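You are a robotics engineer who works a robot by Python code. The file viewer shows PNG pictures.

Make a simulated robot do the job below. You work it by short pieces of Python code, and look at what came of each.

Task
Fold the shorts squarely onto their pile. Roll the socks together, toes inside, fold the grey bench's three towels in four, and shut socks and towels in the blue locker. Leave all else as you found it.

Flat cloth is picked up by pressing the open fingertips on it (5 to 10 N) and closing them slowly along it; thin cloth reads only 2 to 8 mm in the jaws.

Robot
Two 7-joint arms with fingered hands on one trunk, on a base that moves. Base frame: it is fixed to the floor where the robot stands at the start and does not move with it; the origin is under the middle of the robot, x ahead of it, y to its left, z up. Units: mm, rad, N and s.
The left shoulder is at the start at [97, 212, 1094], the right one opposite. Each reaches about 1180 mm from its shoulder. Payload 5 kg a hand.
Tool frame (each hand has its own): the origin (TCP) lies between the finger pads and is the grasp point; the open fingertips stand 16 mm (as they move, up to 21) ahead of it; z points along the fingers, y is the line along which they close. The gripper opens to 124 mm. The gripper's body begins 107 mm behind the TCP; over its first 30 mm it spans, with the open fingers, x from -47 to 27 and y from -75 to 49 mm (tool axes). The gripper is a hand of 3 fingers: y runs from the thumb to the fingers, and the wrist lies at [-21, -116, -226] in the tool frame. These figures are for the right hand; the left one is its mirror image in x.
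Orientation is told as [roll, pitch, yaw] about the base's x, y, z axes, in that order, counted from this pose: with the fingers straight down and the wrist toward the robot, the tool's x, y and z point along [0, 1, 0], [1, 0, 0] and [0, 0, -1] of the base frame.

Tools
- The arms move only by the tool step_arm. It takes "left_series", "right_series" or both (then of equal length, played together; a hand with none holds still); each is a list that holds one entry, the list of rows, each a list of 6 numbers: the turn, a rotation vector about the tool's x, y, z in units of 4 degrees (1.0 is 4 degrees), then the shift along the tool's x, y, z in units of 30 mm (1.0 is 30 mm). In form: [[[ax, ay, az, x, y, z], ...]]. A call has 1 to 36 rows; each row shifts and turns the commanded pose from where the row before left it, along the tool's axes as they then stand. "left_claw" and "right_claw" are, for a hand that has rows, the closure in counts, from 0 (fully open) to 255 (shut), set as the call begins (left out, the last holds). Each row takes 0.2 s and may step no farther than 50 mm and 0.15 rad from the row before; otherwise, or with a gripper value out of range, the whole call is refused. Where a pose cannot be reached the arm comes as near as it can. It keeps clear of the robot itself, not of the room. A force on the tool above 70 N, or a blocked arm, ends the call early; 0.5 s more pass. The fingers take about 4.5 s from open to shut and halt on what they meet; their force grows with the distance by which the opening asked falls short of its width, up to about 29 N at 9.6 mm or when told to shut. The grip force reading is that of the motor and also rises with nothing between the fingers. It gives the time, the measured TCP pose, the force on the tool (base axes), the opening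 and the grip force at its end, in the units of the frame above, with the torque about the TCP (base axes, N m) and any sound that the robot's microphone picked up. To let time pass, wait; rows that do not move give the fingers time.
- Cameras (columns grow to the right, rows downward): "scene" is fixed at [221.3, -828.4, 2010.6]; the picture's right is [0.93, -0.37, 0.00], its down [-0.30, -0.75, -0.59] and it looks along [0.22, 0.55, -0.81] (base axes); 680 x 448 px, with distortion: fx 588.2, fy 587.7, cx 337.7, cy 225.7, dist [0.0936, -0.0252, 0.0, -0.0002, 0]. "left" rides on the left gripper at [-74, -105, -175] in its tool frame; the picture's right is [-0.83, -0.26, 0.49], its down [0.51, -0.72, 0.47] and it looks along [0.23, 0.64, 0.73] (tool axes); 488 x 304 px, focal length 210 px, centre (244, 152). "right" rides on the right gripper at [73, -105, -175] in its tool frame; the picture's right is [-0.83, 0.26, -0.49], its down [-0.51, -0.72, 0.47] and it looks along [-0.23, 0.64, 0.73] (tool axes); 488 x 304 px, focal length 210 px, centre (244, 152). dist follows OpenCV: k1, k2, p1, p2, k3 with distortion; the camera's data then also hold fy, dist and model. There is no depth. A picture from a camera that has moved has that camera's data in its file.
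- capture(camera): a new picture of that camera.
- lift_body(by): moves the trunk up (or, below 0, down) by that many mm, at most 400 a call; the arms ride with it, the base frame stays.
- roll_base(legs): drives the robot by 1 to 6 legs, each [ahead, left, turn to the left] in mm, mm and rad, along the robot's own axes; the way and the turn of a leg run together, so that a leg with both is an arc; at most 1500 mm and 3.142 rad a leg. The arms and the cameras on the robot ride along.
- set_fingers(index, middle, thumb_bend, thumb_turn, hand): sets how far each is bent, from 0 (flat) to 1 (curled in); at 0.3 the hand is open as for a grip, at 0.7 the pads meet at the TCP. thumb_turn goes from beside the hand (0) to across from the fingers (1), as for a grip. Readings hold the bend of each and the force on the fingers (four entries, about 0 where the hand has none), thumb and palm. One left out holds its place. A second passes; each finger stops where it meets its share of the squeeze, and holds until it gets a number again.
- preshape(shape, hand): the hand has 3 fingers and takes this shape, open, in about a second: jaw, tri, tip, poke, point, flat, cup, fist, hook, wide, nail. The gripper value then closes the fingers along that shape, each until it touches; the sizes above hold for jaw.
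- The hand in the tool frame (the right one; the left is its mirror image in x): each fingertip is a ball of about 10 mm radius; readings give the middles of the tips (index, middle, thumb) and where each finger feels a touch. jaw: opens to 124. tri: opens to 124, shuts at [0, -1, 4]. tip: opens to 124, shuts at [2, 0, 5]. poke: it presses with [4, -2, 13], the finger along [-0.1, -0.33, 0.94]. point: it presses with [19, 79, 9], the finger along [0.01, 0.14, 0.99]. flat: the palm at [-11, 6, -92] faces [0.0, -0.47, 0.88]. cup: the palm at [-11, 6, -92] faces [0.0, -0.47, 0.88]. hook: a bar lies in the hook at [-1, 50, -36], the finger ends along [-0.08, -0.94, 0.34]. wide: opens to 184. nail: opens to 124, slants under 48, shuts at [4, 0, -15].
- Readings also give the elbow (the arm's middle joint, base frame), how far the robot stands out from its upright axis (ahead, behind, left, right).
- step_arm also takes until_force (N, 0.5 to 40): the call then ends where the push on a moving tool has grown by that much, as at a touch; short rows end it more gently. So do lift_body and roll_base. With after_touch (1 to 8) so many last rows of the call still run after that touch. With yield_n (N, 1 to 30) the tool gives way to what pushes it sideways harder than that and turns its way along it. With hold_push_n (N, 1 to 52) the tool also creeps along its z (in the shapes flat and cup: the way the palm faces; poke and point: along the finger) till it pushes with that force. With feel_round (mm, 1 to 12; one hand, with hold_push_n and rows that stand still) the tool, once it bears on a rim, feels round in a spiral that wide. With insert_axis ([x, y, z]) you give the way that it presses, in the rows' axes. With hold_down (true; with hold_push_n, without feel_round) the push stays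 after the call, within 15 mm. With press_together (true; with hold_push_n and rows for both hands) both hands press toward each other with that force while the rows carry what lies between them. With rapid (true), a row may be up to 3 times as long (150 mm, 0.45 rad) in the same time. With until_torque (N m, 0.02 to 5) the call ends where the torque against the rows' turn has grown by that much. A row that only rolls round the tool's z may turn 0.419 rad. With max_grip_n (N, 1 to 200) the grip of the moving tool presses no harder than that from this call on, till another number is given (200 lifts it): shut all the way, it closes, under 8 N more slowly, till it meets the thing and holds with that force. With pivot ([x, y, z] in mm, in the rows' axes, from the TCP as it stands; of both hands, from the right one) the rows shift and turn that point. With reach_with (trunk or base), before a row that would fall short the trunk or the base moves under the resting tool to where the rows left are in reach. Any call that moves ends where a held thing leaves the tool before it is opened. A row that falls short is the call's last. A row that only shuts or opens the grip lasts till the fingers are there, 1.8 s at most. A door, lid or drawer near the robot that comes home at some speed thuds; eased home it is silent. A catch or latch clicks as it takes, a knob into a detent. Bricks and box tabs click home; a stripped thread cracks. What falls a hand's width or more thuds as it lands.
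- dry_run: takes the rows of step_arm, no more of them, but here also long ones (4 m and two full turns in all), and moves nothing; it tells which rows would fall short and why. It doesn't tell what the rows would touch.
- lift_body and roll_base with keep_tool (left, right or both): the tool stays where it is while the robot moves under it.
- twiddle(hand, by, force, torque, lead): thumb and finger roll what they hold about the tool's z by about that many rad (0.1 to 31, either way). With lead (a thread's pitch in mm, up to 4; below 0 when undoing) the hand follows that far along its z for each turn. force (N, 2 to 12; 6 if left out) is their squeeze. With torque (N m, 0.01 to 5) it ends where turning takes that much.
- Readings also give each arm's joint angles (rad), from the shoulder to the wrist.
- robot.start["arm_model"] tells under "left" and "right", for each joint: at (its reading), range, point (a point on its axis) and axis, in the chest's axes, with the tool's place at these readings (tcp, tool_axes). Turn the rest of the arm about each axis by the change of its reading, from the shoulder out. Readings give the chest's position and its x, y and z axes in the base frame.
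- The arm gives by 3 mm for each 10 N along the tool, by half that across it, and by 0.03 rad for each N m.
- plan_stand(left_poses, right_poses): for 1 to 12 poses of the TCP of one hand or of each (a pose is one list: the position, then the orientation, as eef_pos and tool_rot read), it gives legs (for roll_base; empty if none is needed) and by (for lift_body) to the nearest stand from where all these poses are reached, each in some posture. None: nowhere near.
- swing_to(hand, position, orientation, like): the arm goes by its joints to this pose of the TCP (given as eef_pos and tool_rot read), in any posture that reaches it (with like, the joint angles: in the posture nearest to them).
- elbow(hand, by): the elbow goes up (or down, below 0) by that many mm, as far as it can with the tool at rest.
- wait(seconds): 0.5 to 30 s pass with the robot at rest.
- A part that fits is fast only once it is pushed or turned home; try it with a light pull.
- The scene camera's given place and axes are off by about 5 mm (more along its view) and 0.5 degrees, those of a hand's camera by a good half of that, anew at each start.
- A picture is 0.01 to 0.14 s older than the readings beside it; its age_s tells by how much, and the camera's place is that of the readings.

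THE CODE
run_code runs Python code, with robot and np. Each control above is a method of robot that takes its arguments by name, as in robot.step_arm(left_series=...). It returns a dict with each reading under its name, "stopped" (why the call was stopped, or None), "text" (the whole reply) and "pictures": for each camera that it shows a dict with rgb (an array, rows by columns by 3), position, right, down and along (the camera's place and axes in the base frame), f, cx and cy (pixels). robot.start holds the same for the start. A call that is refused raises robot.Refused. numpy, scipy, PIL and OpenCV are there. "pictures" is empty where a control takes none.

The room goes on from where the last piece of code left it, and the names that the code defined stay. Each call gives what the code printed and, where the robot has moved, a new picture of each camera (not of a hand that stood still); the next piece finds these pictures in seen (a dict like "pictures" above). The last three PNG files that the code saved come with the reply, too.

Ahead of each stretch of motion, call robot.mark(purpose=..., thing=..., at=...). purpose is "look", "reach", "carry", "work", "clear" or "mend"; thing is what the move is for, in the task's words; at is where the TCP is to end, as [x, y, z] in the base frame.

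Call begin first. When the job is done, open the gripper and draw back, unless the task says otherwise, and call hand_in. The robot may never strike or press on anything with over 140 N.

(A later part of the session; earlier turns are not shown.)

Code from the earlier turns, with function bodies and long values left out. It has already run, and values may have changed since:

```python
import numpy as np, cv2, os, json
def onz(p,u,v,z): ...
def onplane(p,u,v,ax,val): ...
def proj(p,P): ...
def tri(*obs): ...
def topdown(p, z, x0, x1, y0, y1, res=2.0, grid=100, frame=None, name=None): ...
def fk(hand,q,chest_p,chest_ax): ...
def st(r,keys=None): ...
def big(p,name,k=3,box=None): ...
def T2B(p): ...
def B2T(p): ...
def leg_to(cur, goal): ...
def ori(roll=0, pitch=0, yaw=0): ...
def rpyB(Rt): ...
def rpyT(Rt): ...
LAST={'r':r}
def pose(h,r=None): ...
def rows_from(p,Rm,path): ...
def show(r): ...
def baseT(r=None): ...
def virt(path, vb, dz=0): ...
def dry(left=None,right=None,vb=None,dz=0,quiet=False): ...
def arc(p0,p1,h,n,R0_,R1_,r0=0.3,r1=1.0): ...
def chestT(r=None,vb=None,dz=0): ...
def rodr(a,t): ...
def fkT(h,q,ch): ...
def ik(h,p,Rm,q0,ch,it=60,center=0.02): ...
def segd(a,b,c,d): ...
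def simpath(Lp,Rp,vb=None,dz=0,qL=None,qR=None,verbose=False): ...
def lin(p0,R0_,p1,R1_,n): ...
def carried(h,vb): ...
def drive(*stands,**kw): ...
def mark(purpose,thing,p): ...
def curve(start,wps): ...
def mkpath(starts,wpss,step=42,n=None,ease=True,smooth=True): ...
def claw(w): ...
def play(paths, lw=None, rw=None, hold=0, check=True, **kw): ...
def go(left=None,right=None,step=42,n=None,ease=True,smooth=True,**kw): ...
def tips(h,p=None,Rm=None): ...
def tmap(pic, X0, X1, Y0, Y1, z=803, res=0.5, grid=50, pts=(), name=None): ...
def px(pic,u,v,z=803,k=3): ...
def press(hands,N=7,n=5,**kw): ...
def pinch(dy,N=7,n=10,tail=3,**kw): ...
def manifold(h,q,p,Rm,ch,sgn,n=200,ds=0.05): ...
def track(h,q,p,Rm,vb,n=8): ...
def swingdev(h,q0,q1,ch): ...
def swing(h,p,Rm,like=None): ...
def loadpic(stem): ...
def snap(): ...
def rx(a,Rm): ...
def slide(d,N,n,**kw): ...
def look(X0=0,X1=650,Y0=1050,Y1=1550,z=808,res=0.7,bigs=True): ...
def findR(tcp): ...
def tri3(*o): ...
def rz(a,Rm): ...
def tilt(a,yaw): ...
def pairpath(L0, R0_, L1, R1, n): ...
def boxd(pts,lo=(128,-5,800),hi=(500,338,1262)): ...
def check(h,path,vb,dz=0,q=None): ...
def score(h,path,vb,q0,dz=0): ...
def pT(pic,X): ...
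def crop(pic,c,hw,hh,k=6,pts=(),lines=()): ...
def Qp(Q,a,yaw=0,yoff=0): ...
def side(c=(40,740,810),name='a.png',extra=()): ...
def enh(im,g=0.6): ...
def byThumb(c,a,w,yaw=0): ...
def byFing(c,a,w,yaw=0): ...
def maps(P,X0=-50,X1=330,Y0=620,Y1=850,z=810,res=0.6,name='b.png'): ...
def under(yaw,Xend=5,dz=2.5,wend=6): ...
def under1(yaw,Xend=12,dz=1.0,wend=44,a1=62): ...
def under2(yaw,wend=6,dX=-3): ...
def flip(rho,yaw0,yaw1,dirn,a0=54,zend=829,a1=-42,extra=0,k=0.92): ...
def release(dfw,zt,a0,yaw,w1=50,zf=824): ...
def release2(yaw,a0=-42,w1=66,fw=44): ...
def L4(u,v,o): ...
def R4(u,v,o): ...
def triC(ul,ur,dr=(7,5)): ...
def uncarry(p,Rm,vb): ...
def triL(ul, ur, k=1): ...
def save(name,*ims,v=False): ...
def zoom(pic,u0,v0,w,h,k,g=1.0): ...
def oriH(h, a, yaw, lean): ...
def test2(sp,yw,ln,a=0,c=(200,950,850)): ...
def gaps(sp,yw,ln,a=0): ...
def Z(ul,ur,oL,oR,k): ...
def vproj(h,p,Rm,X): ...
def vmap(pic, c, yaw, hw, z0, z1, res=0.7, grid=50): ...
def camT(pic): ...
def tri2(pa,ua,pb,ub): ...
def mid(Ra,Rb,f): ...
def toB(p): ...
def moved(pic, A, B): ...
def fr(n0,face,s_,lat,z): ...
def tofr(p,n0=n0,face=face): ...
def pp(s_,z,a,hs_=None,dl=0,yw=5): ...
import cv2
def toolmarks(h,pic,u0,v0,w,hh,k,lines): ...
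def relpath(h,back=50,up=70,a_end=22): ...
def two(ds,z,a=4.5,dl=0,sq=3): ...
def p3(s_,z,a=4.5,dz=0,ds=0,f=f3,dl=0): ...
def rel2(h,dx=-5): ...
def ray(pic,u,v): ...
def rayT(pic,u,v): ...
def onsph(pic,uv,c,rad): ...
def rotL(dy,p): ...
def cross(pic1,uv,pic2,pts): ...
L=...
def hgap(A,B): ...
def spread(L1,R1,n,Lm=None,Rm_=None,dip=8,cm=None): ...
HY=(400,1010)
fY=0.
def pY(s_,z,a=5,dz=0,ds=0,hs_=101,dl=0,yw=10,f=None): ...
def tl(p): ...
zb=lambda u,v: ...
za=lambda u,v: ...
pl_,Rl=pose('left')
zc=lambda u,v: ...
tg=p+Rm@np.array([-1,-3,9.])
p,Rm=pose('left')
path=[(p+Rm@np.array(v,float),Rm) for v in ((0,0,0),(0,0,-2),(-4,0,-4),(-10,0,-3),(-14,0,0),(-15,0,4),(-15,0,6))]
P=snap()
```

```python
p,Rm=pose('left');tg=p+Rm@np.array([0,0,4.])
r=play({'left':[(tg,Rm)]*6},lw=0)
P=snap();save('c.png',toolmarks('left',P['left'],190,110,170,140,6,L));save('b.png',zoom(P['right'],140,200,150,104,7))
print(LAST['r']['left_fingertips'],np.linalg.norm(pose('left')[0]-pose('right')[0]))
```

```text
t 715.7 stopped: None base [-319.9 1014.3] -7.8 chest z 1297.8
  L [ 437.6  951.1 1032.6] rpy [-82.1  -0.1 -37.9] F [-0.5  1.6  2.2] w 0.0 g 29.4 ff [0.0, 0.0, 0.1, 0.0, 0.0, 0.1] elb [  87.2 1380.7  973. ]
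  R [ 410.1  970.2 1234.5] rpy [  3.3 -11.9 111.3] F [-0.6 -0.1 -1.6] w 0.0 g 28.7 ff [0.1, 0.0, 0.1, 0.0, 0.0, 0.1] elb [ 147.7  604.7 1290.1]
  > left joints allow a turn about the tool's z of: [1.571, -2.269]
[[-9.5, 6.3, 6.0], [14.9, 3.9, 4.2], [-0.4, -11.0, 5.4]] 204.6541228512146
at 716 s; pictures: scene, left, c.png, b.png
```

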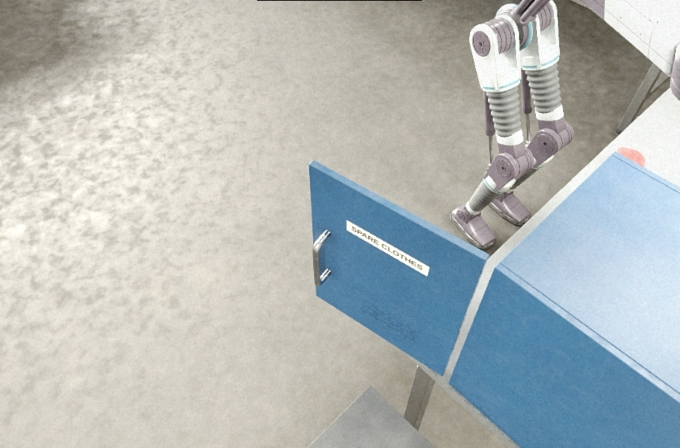

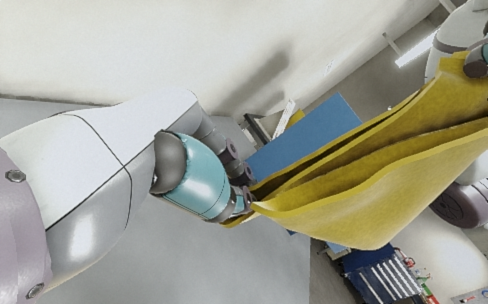

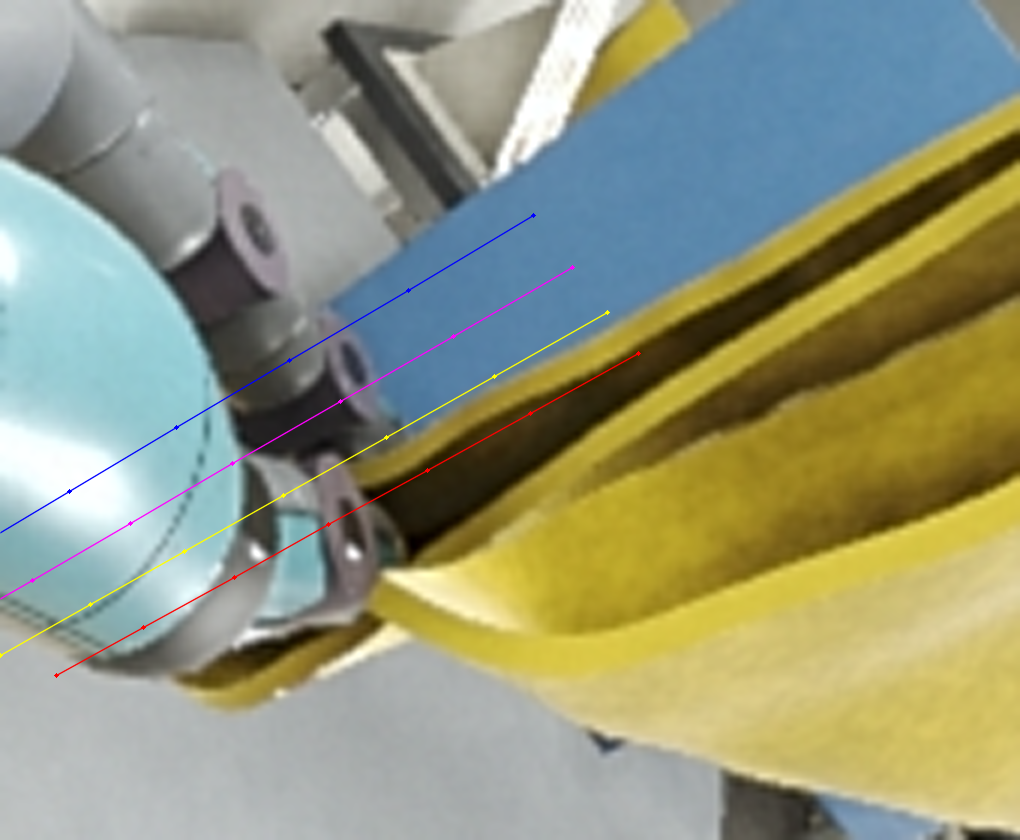

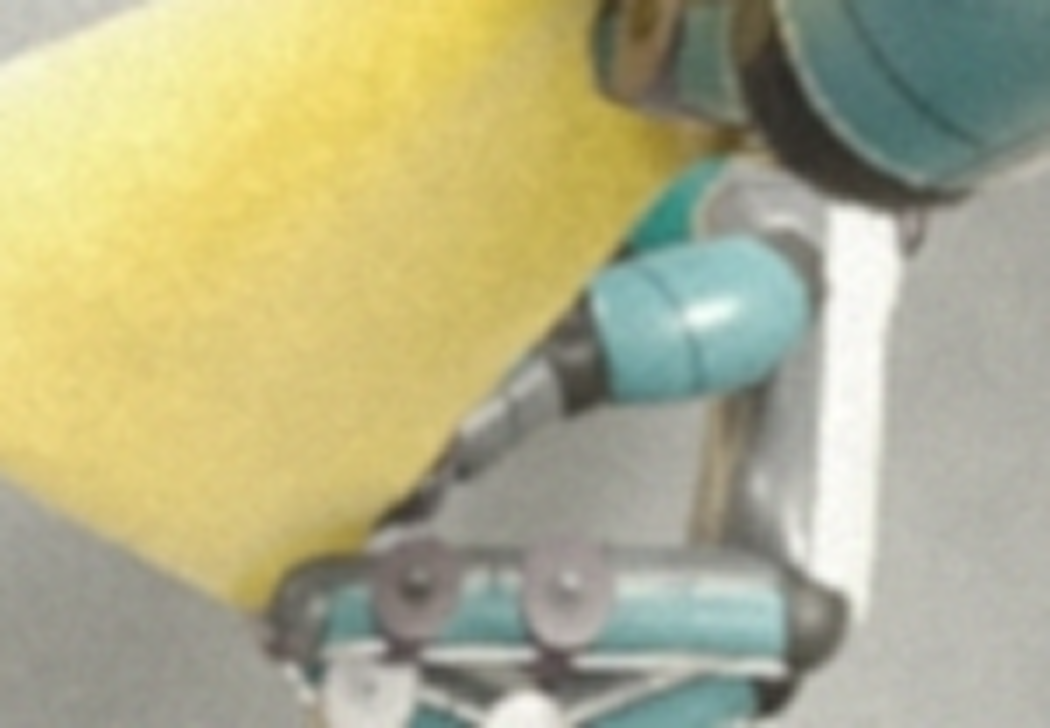

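```python
E0=(np.array([415,1050,1215.]),oriH('left',10,-10,5));E1=(np.array([385,890,1130.]),oriH('right',14,45,5))
ps=spread(E0,E1,18,dip=12)
print([hgap(a,b)[0] for a,b in zip(*ps)],[round(np.linalg.norm(a[0]-b[0])) for a,b in zip(*ps)])
check('left',ps[0][::4]+[ps[0][-1]],baseT(),q=LAST['r']['left_joint angles']);check('right',ps[1][::4]+[ps[1][-1]],baseT(),q=LAST['r']['right_joint angles']); dry(left=ps[0],right=ps[1])
```

```text
[153, 154, 151, 148, 145, 142, 140, 138, 135, 131, 127, 121, 115, 107, 100, 94, 91, 90] [203, 200, 197, 194, 191, 188, 186, 184, 182, 181, 180, 180, 180, 181, 182, 182, 183, 184]
   l [ 438.3  956.5 1034.1] [1.04, 0.45, -0.41, 1.38, 1.92, -1.2, 0.25] err 0 0.0 elb [  80.1 1367.5  960.1] locker 868
   l [ 442.1 1002.6 1060.3] [1.08, 0.62, -0.47, 1.59, 1.69, -1.13, 0.43] err 0 0.0 elb [  79.2 1440.  1003.4] locker 903
   l [ 439.5 1037.4 1104.6] [1.22, 0.79, -0.6, 1.8, 1.42, -1.12, 0.67] err 0 0.0 elb [  87.2 1501.3 1075.8] locker 900
   l [ 430.6 1054.3 1157.8] [1.46, 0.88, -0.79, 1.96, 1.16, -1.25, 0.91] err 0 0.0 elb [ 108.  1525.3 1156.3] locker 862
   l [ 416.7 1051.5 1209.8] [1.77, 0.87, -1.06, 2.07, 0.96, -1.47, 1.09] err 0 0.0 elb [ 141.3 1512.1 1244.2] locker 800
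   l [ 415. 1050. 1215.] [1.87, 0.88, -1.18, 2.08, 0.97, -1.45, 1.13] err 0 0.0 elb [ 141.4 1515.1 1275.3] locker 792
   r [ 408.2  965.3 1234.9] [1.89, 0.35, -1.1, 1.21, 2.15, -1.64, -1.04] err 0 0.0 elb [ 146.6  602.  1271.7] locker 264
   r [ 393.4  923.5 1226.8] [1.8, 0.51, -1.02, 1.42, 2.06, -1.48, -0.8] err 0 0.0 elb [ 106.8  534.  1240.4] locker 197
   r [ 384.4  893.3 1201.5] [1.72, 0.64, -0.99, 1.62, 1.91, -1.3, -0.56] err 0 0.0 elb [  61.9  481.7 1212.5] locker 158
   r [ 381.6  880.9 1167.3] [1.65, 0.75, -1.0, 1.78, 1.71, -1.12, -0.26] err 0 0.0 elb [  23.7  447.5 1195.6] locker 151
   r [ 384.4  888.1 1133.3] [1.63, 0.79, -1.07, 1.91, 1.42, -1.0, 0.12] err 0 0.0 elb [   6.3  434.5 1188.4] locker 155
   r [ 385.  890. 1130.] [1.62, 0.79, -1.07, 1.92, 1.38, -1.0, 0.17] err 0 0.0 elb [   6.2  435.4 1185.2] locker 156
every row is in reach
at 716 s; pictures: scene
```

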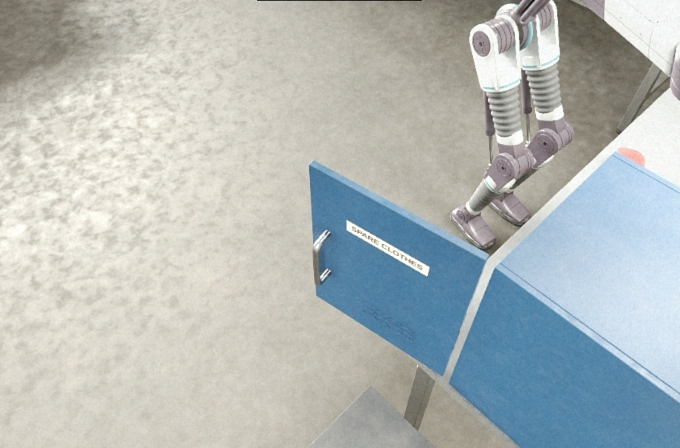

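```python
r=play({'left':ps[0],'right':ps[1]})
p,Rm=pose('right')
pr=[(p,Rm),(p,Rm),(p-Rm[:,2]*4,Rm)]
pr+=mkpath([pr[-1]],[[(p-Rm[:,2]*35+[0,-15,0],Rm),((345,810,1085),oriH('right',28,35,12)),((320,770,1020),oriH('right',32,30,15))]],step=26)[0]
r=play({'right':pr},rw=34,hold=2)
P=snap();PA=P;poseA=pose('left')
save('a.png',enh(zoom(P['left'],150,100,300,204,3),1.2),enh(zoom(P['right'],0,0,300,204,3),1.2))
```

```text
t 720.3 stopped: None base [-320.  1014.4] -7.8 chest z 1298.3
  L [ 414.2 1049.5 1214.2] rpy [ -5.  -10.   -8.8] F [ 0.1 -5.1 -4.3] w 0.0 g 29.4 ff [0.0, 0.0, 0.0, 0.0, 0.0, 0.0] elb [ 153.5 1484.2 1200.9]
  R [ 384.3  891.8 1131.9] rpy [  5.7 -14.1  44.1] F [0.5 5.9 3.3] w 0.0 g 28.8 ff [0.1, 0.1, 0.0, 0.0, 0.1, 0.1] elb [   0.7  417.5 1265.9]
  > left joints allow a turn about the tool's z of: [3.84, -1.92]
  > right joints allow a turn about the tool's z of: [2.618, -3.142]
t 725.4 stopped: None base [-319.9 1014.3] -7.8 chest z 1297.8
  L [ 414.7 1050.6 1215.5] rpy [ -5.1 -10.   -8.9] F [ 0.6  0.4 -0.2] w 0.0 g 28.9 ff [0.0, 0.0, 0.0, 0.0, 0.0, 0.0] elb [ 153.  1485.4 1200.9]
  R [ 319.8  767.7 1019.3] rpy [ 16.9 -30.5  20.9] F [ 0.4  0.1 -0.1] w 36.4 g 0.0 ff [0.0, 0.1, 0.1, 0.0, 0.1, 0.1] elb [-185.4  338.9 1193.2]
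  > right joints allow a turn about the tool's z of: [2.443, 0.0]
at 726 s; pictures: scene, right, left, a.png
```

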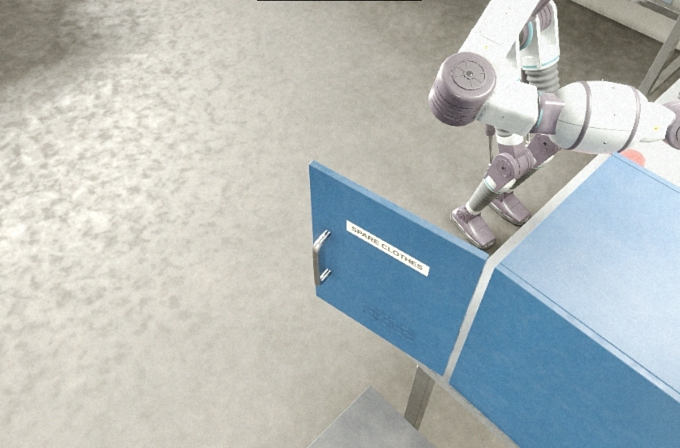

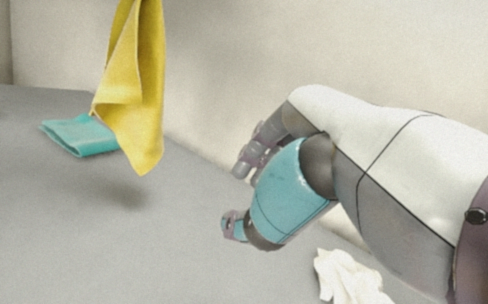

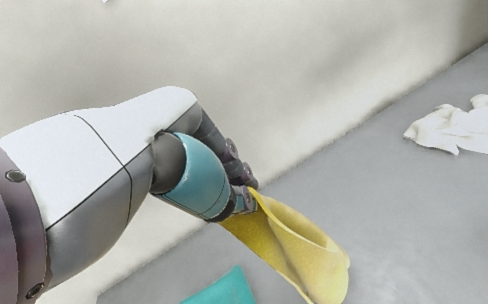

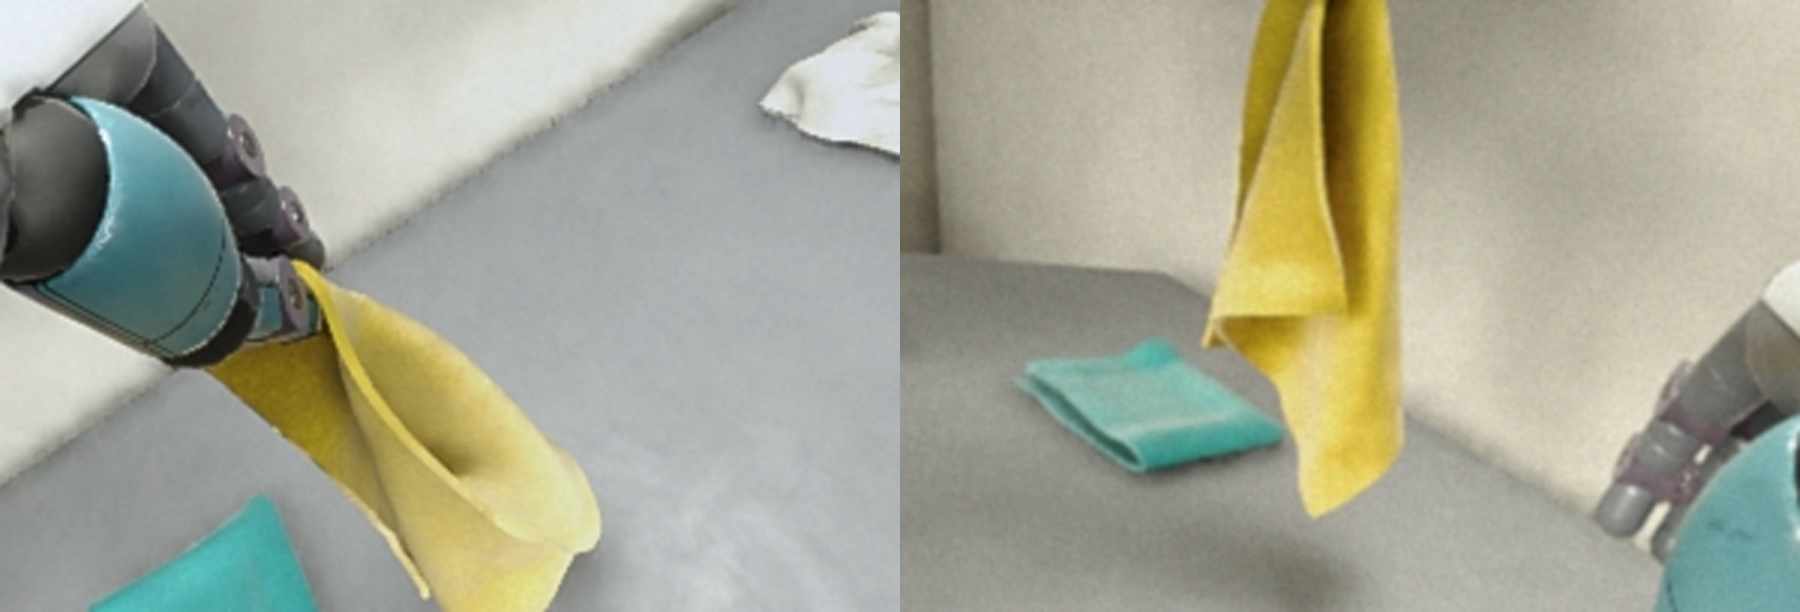

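```python
save('a.png',enh(zoom(P['left'],240,180,130,124,7),1.1),enh(zoom(P['right'],70,55,130,124,7),1.1))
for ul in ((341.7,284),(348,280),(293,299)):
    print(ul,tri2(P['right'],(148.7,105),P['left'],ul))
print(tri2(P['right'],(102,115),P['left'],(293,299)))
print(onsph(P['right'],(148.7,105),pose('left')[0],228))
```

```text
(341.7, 284) (array([ 369. , 1004.8, 1027.4]), [19.4, 19.4])
(348, 280) (array([ 366.1,  996.8, 1029.8]), [16.3, 16.3])
(293, 299) (array([ 401. , 1066.2, 1010.3]), [36.4, 36.4])
(array([ 381.9, 1098.4,  970.7]), [1.9, 1.9])
(array([ 317.,  918., 1057.]), array([ 469., 1087.,  997.]))
at 726 s; pictures: a.png
```

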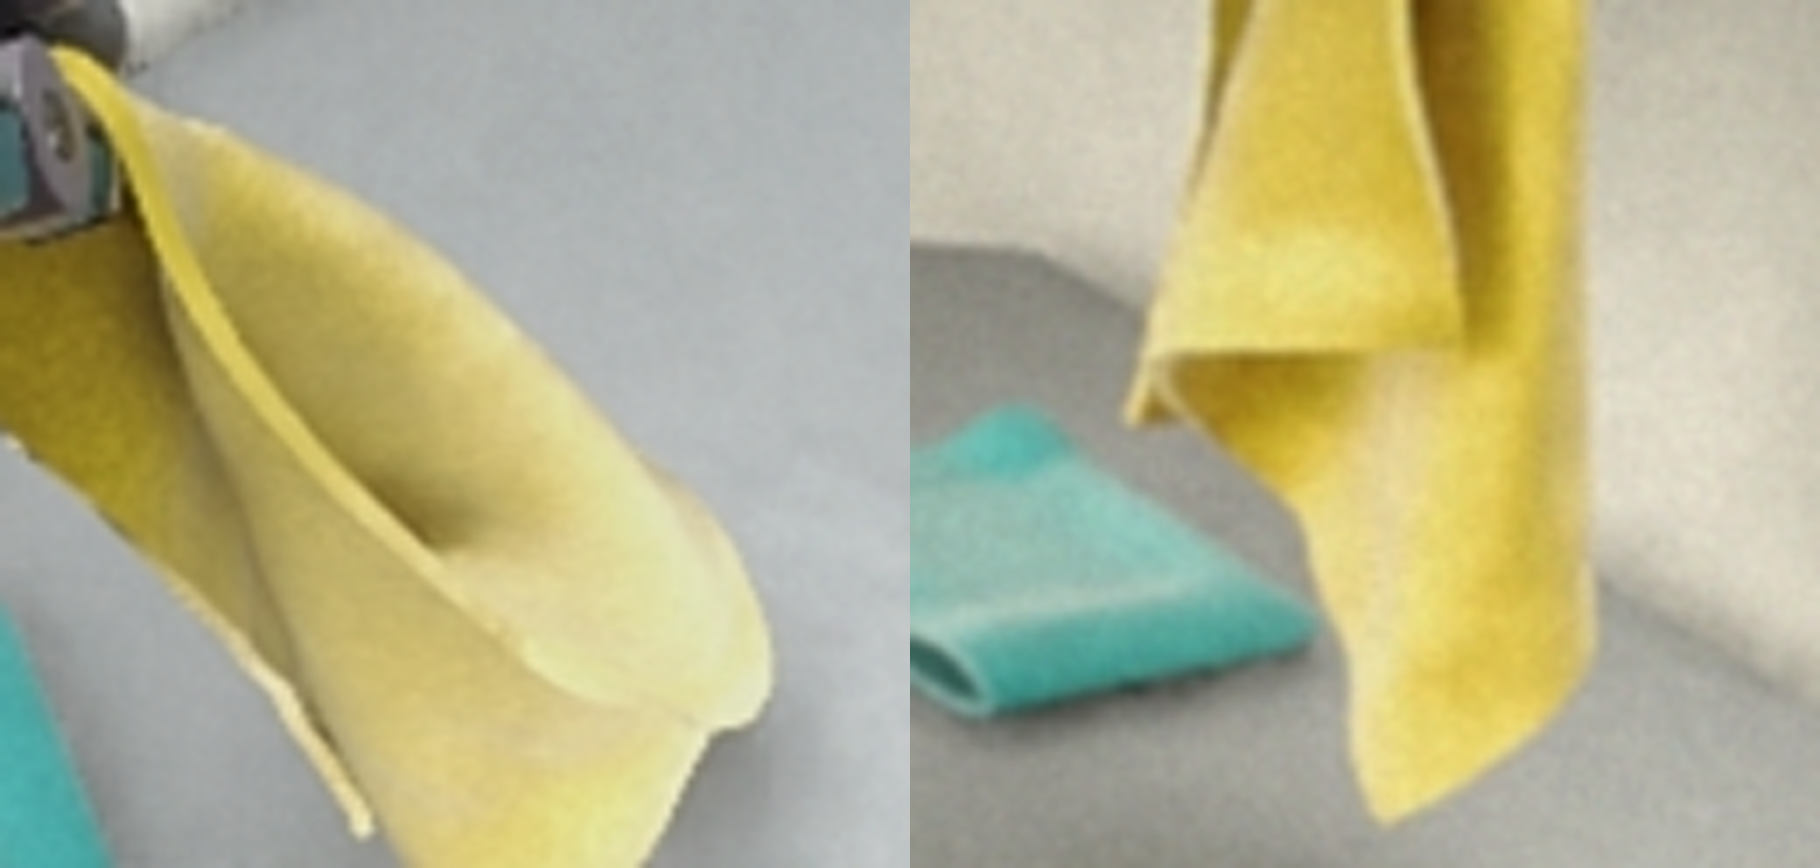

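```python
import time
print(pose('left'),pose('right'))
```

```text
(array([ 414.7, 1050.6, 1215.5]), array([[ 0.2,  1. ,  0.2],
       [ 1. , -0.2, -0.1],
       [-0.1,  0.2, -1. ]])) (array([ 319.8,  767.7, 1019.3]), array([[-0.5,  0.8,  0.3],
       [ 0.8,  0.3,  0.4],
       [ 0.3,  0.5, -0.8]]))
at 726 s; pictures: none, as the robot has not moved
```

```python
P=snap(); S=robot.capture(camera='scene')['pictures']['scene']
save('a.png',zoom(P['left'],0,0,488,304,2,0.8),zoom(P['right'],0,0,488,304,2,0.8),v=True)
save('b.png',zoom(S,0,0,680,448,2,0.9))
print(pT(S,[[415,1051,1215],[317,918,1057],[382,1098,971]]))
print(pT(P['left'],[[317,918,1057],[382,1098,971]]),pT(P['right'],[[317,918,1057],[382,1098,971]]))
print(LAST['r']['left_width'],fY,HY)
```

```text
[[943.4  53.5]
 [806.4 122.1]
 [845.3 124.3]]
[[436.5 264.5]
 [293.1 300.2]] [[148.7 105.5]
 [103.4 115. ]]
0.0 0.0 (400, 1010)
at 731 s; pictures: a.png, b.png
```

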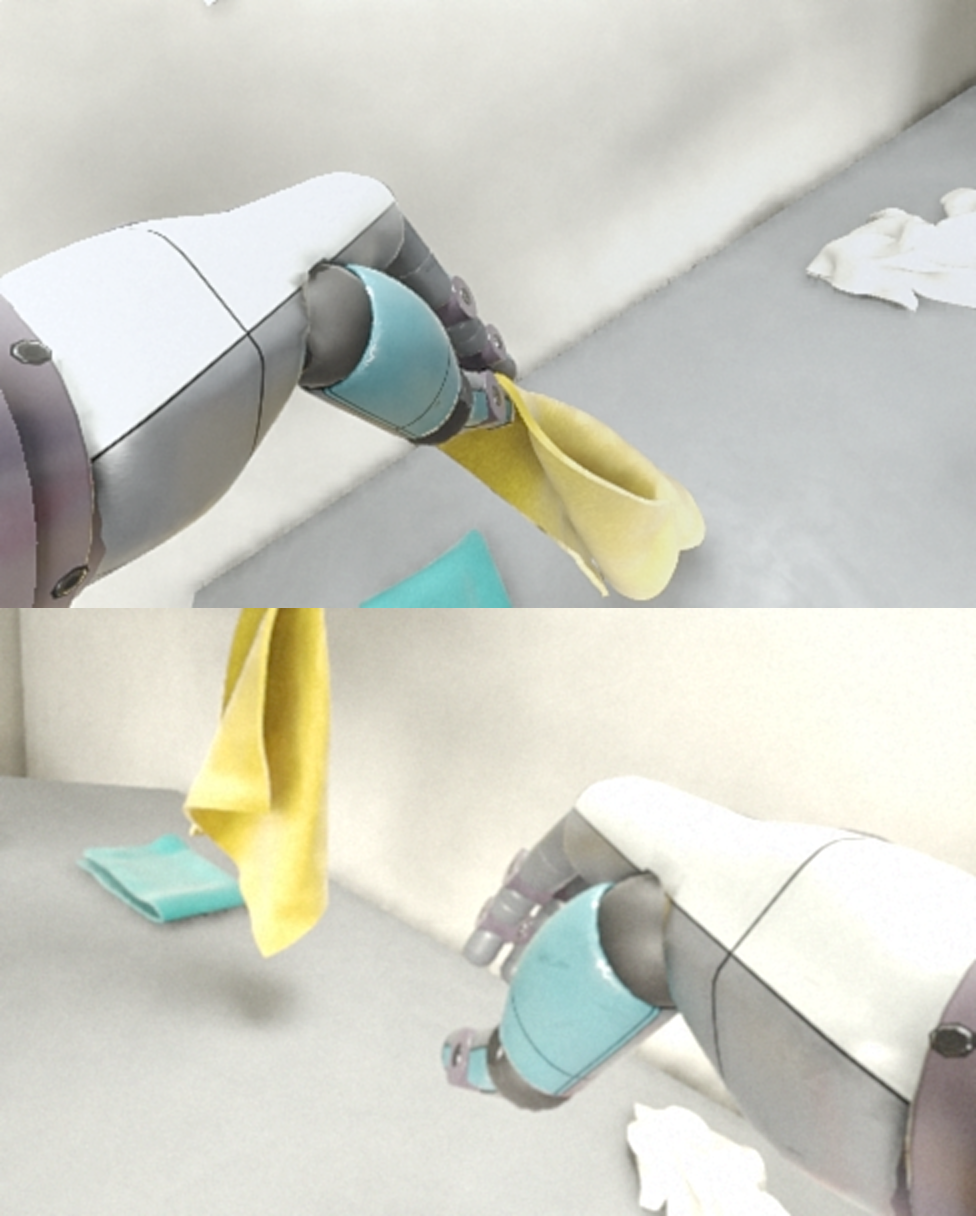

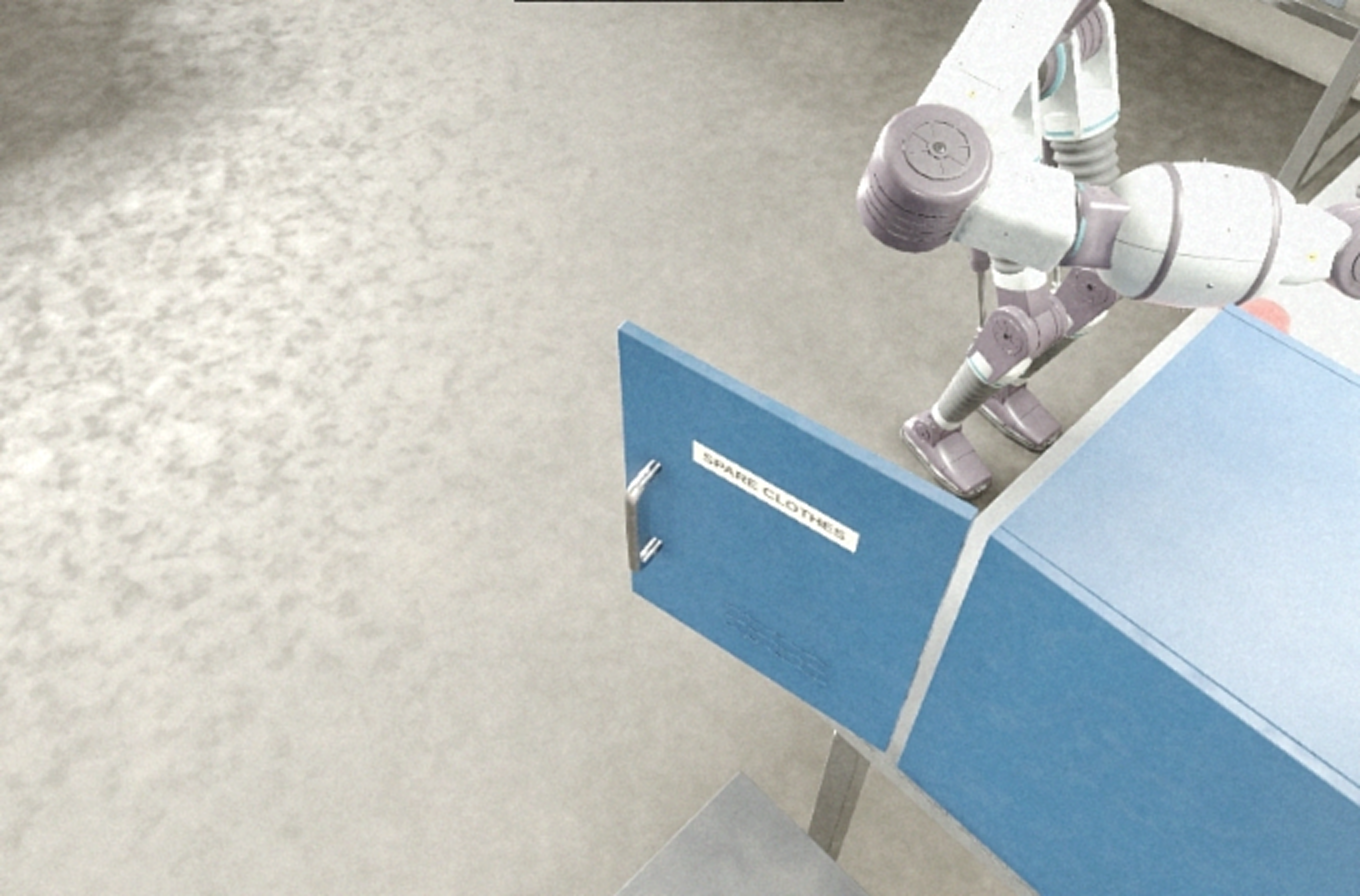

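```python
save('a.png',zoom(P['left'],200,170,180,134,6,1.3))
save('b.png',zoom(P['right'],60,0,150,190,5,1.2),zoom(PA['right'],60,0,150,190,5,1.2))
save('c.png',zoom(PA['left'],200,170,220,134,5,1.3))
```

```text
at 731 s; pictures: a.png, b.png, c.png
```

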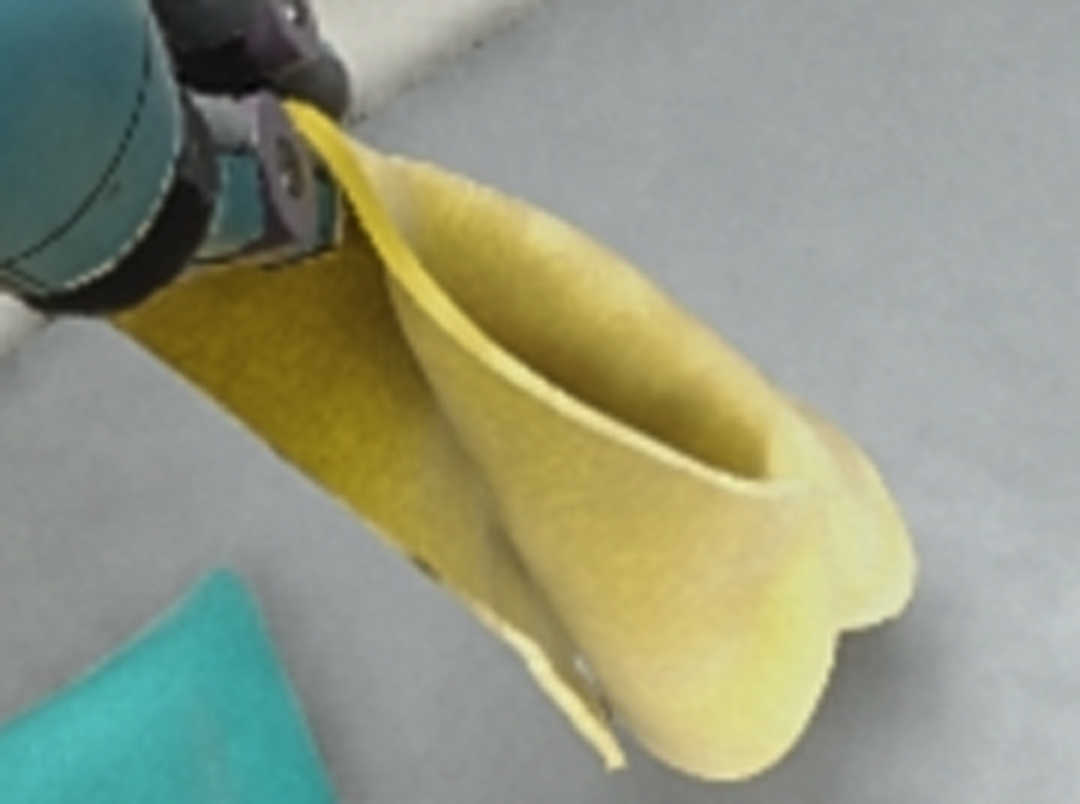

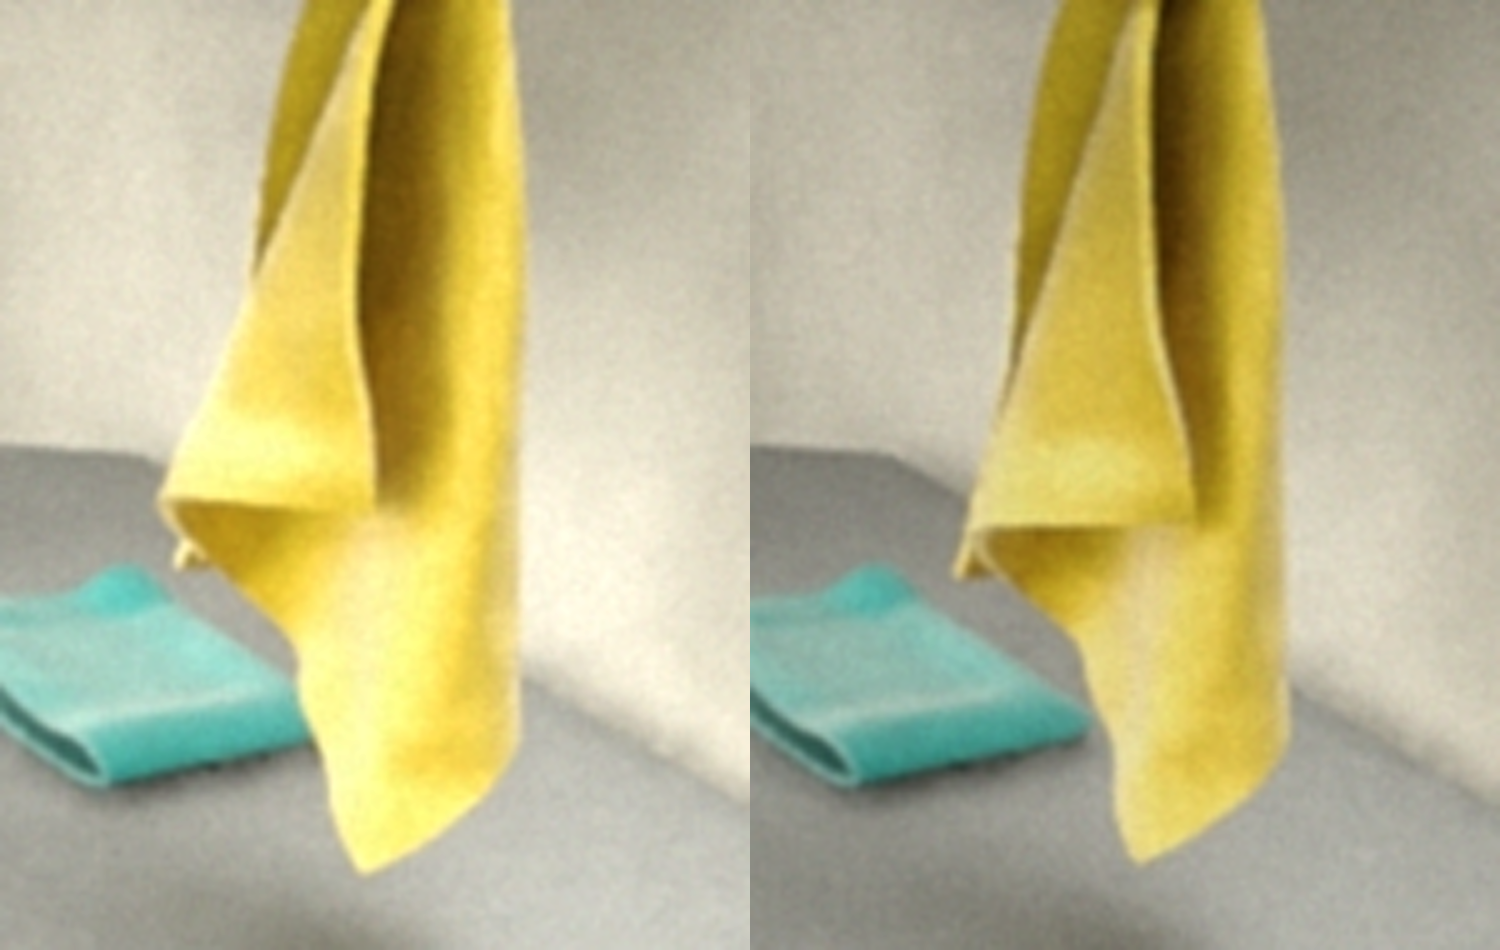

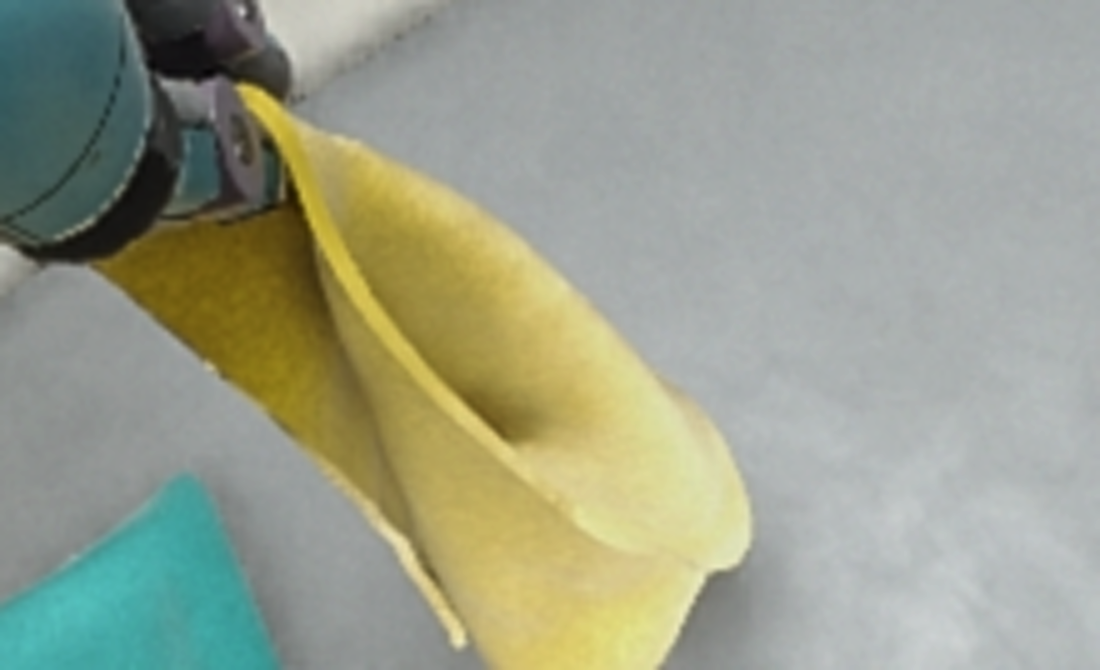

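```python
P2=snap()
print(np.abs(P2['left']['rgb'].astype(int)-P['left']['rgb']).mean())
P=P2
L=lambda x,y:(200+x/6-0.4,170+y/6-0.4); R_=lambda x,y:(60+x/5-0.4,y/5-0.4)
im=np.ascontiguousarray(zoom(P['left'],200,170,180,134,6,1.3))
for (x,y),col in (((375,512),(255,0,0)),((160,500),(0,0,255)),((368,875),(0,160,0)),((178,568),(255,0,255)),((352,300),(0,200,200)),((375,440),(0,0,0))):
    o,d=rayT(P['right'],*R_(x,y)); X=np.array([o+d*t for t in np.arange(300,700,10.)]); uv=pT(P['left'],X)
    for k,(a,q) in enumerate(zip(uv,X)):
        c=(int((a[0]-200+0.4)*6),int((a[1]-170+0.4)*6)); cv2.circle(im,c,2,col,-1)
        if k%3==0 and 0<c[0]<1080 and 0<c[1]<804: cv2.putText(im,str(round(np.linalg.norm(q-pose('left')[0]))),c,0,0.45,col,1)
save('a.png',im)
save('b.png',zoom(P['right'],60,0,150,190,5,1.2))
```

```text
3.967738891285591
at 734 s; pictures: a.png, b.png
```

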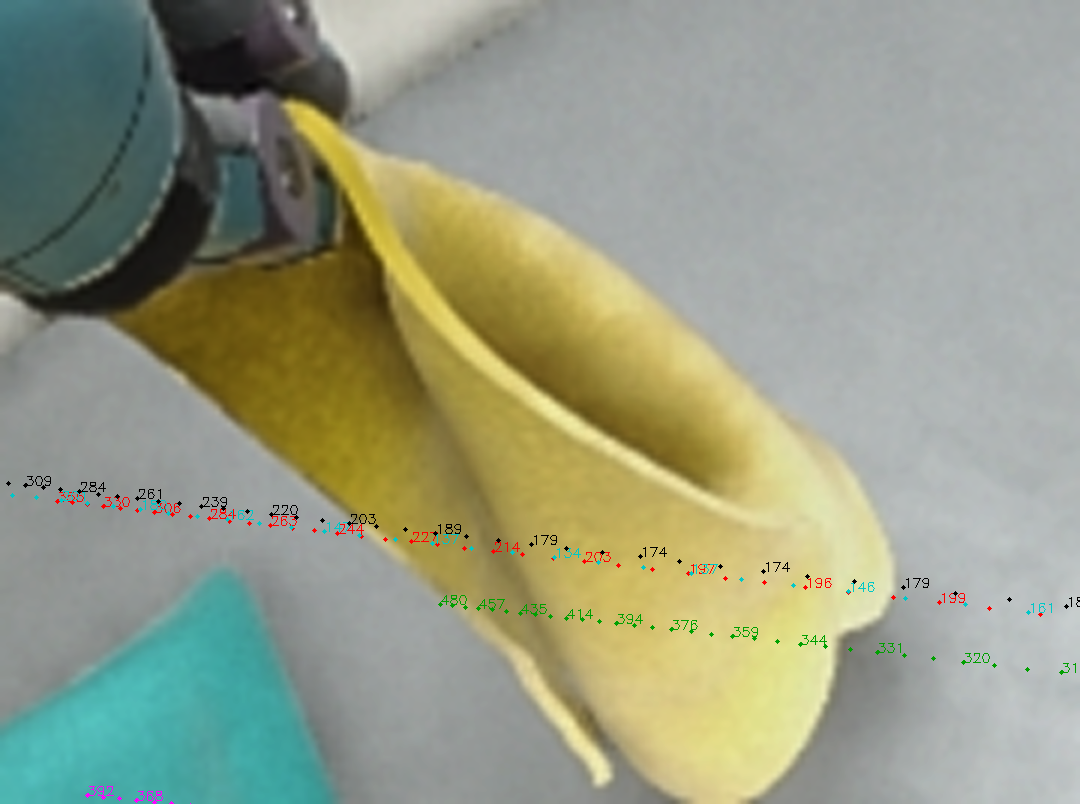

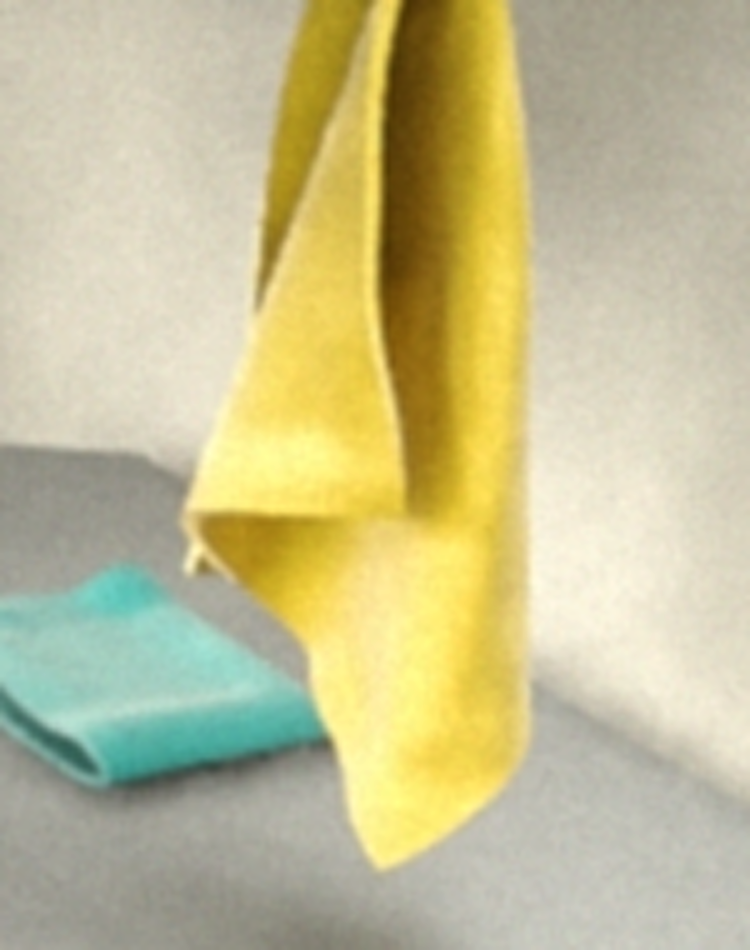

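```python
Ps=[snap() for _ in range(4)]
save('a.png',*[zoom(p['left'],290,220,70,84,5,2.0) for p in Ps])
save('b.png',*[zoom(p['right'],90,50,70,84,5,1.5) for p in Ps])
```

```text
at 735 s; pictures: a.png, b.png
```

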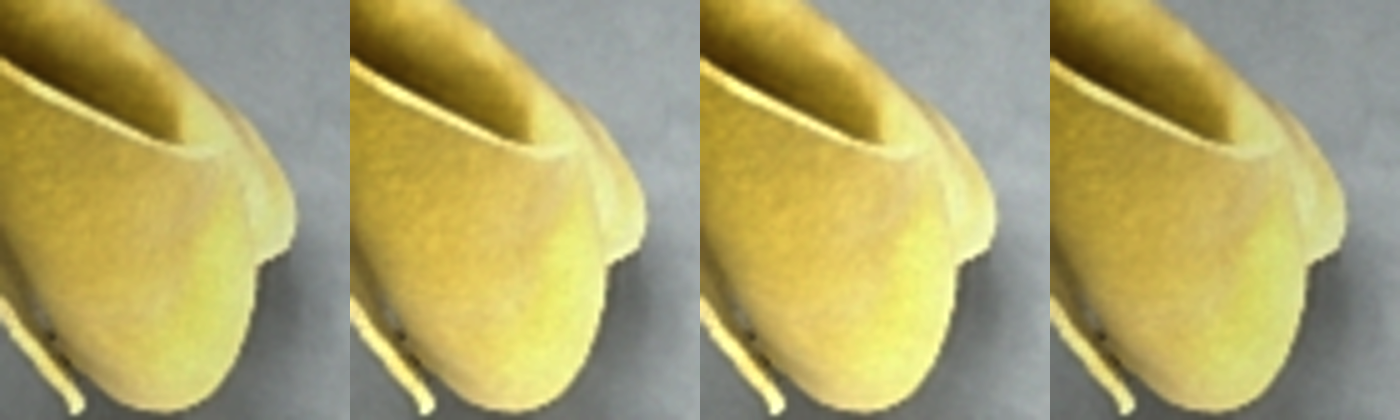

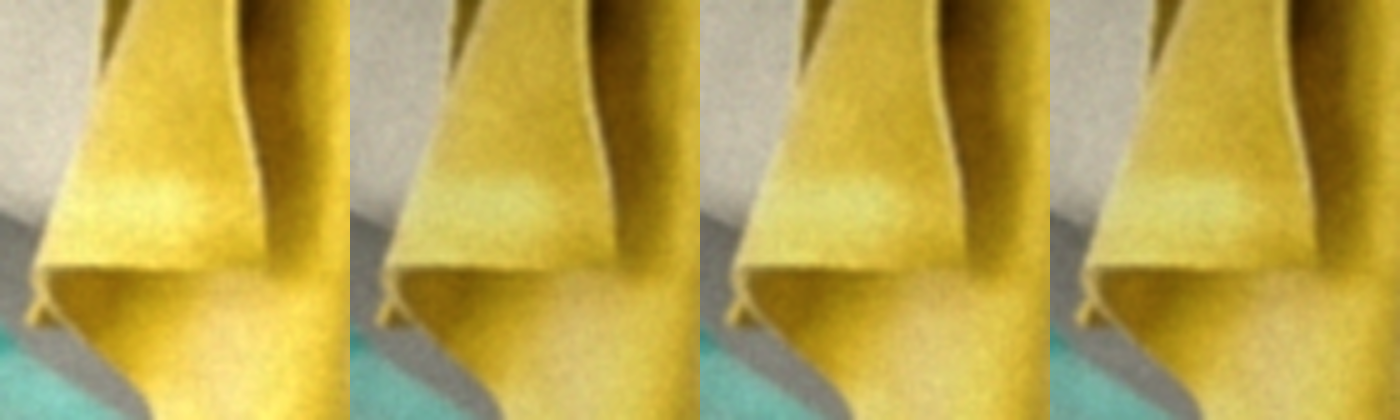

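```python
P=Ps[-1]
L=lambda x,y:(290+x/5-0.4,220+y/5-0.4); R_=lambda x,y:(90+x/5-0.4,50+y/5-0.4)
C,e=tri2(P['left'],L(228,148),P['right'],R_(267,272)); print(C,e,np.linalg.norm(C-pose('left')[0]))
hemL=[L(*q) for q in [(0,58),(60,95),(120,130),(170,150),(200,155),(228,148)]]
for q in [(265,230),(258,180),(243,110),(238,50),(235,0)]:
    print(q,cross(P['right'],R_(*q),P['left'],hemL))
botL=[L(*q) for q in [(228,148),(248,200),(255,270),(245,350),(210,400),(160,412),(100,395)]]
for q in [(200,270),(130,268),(70,267),(42,275)]:
    print(q,cross(P['right'],R_(*q),P['left'],botL))
print('other corner',tri2(P['left'],L(78,408),P['right'],R_(33,322)))
o,d=rayT(P['right'],*R_(267,272));print(o,d)
o,d=rayT(P['left'],*L(228,148));print(o,d)
```

```text
[ 386.8 1000.1 1030.3] [6.1, 6.1] 193.97024142509775
(265, 230) (array([ 388. , 1008.5, 1041.3]), 4.1)
(258, 180) (array([ 382.7, 1009. , 1057.1]), 4.0)
(243, 110) (array([ 375.3, 1010.5, 1077.5]), 4.6)
(238, 50) (array([ 369.7, 1010.3, 1094.1]), 4.0)
(235, 0) (array([ 365.9, 1010.7, 1107.2]), 3.4)
(200, 270) (array([ 363.9, 1010.7, 1025.8]), 0.0)
(130, 268) (array([ 351.3, 1024.6, 1020.7]), 0.1)
(70, 267) (array([ 352. , 1054.2, 1009.9]), 0.0)
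(42, 275) (array([ 349.5, 1056.4, 1006. ]), 3.8)
other corner (array([ 365.4, 1081.9,  979.5]), [5.3, 5.3])
[ 138.5  719.3 1128.8] [ 0.6  0.7 -0.3]
[ 272.1 1014.7 1375.9] [ 0.3 -0.  -0.9]
at 735 s; pictures: none, as the robot has not moved
```

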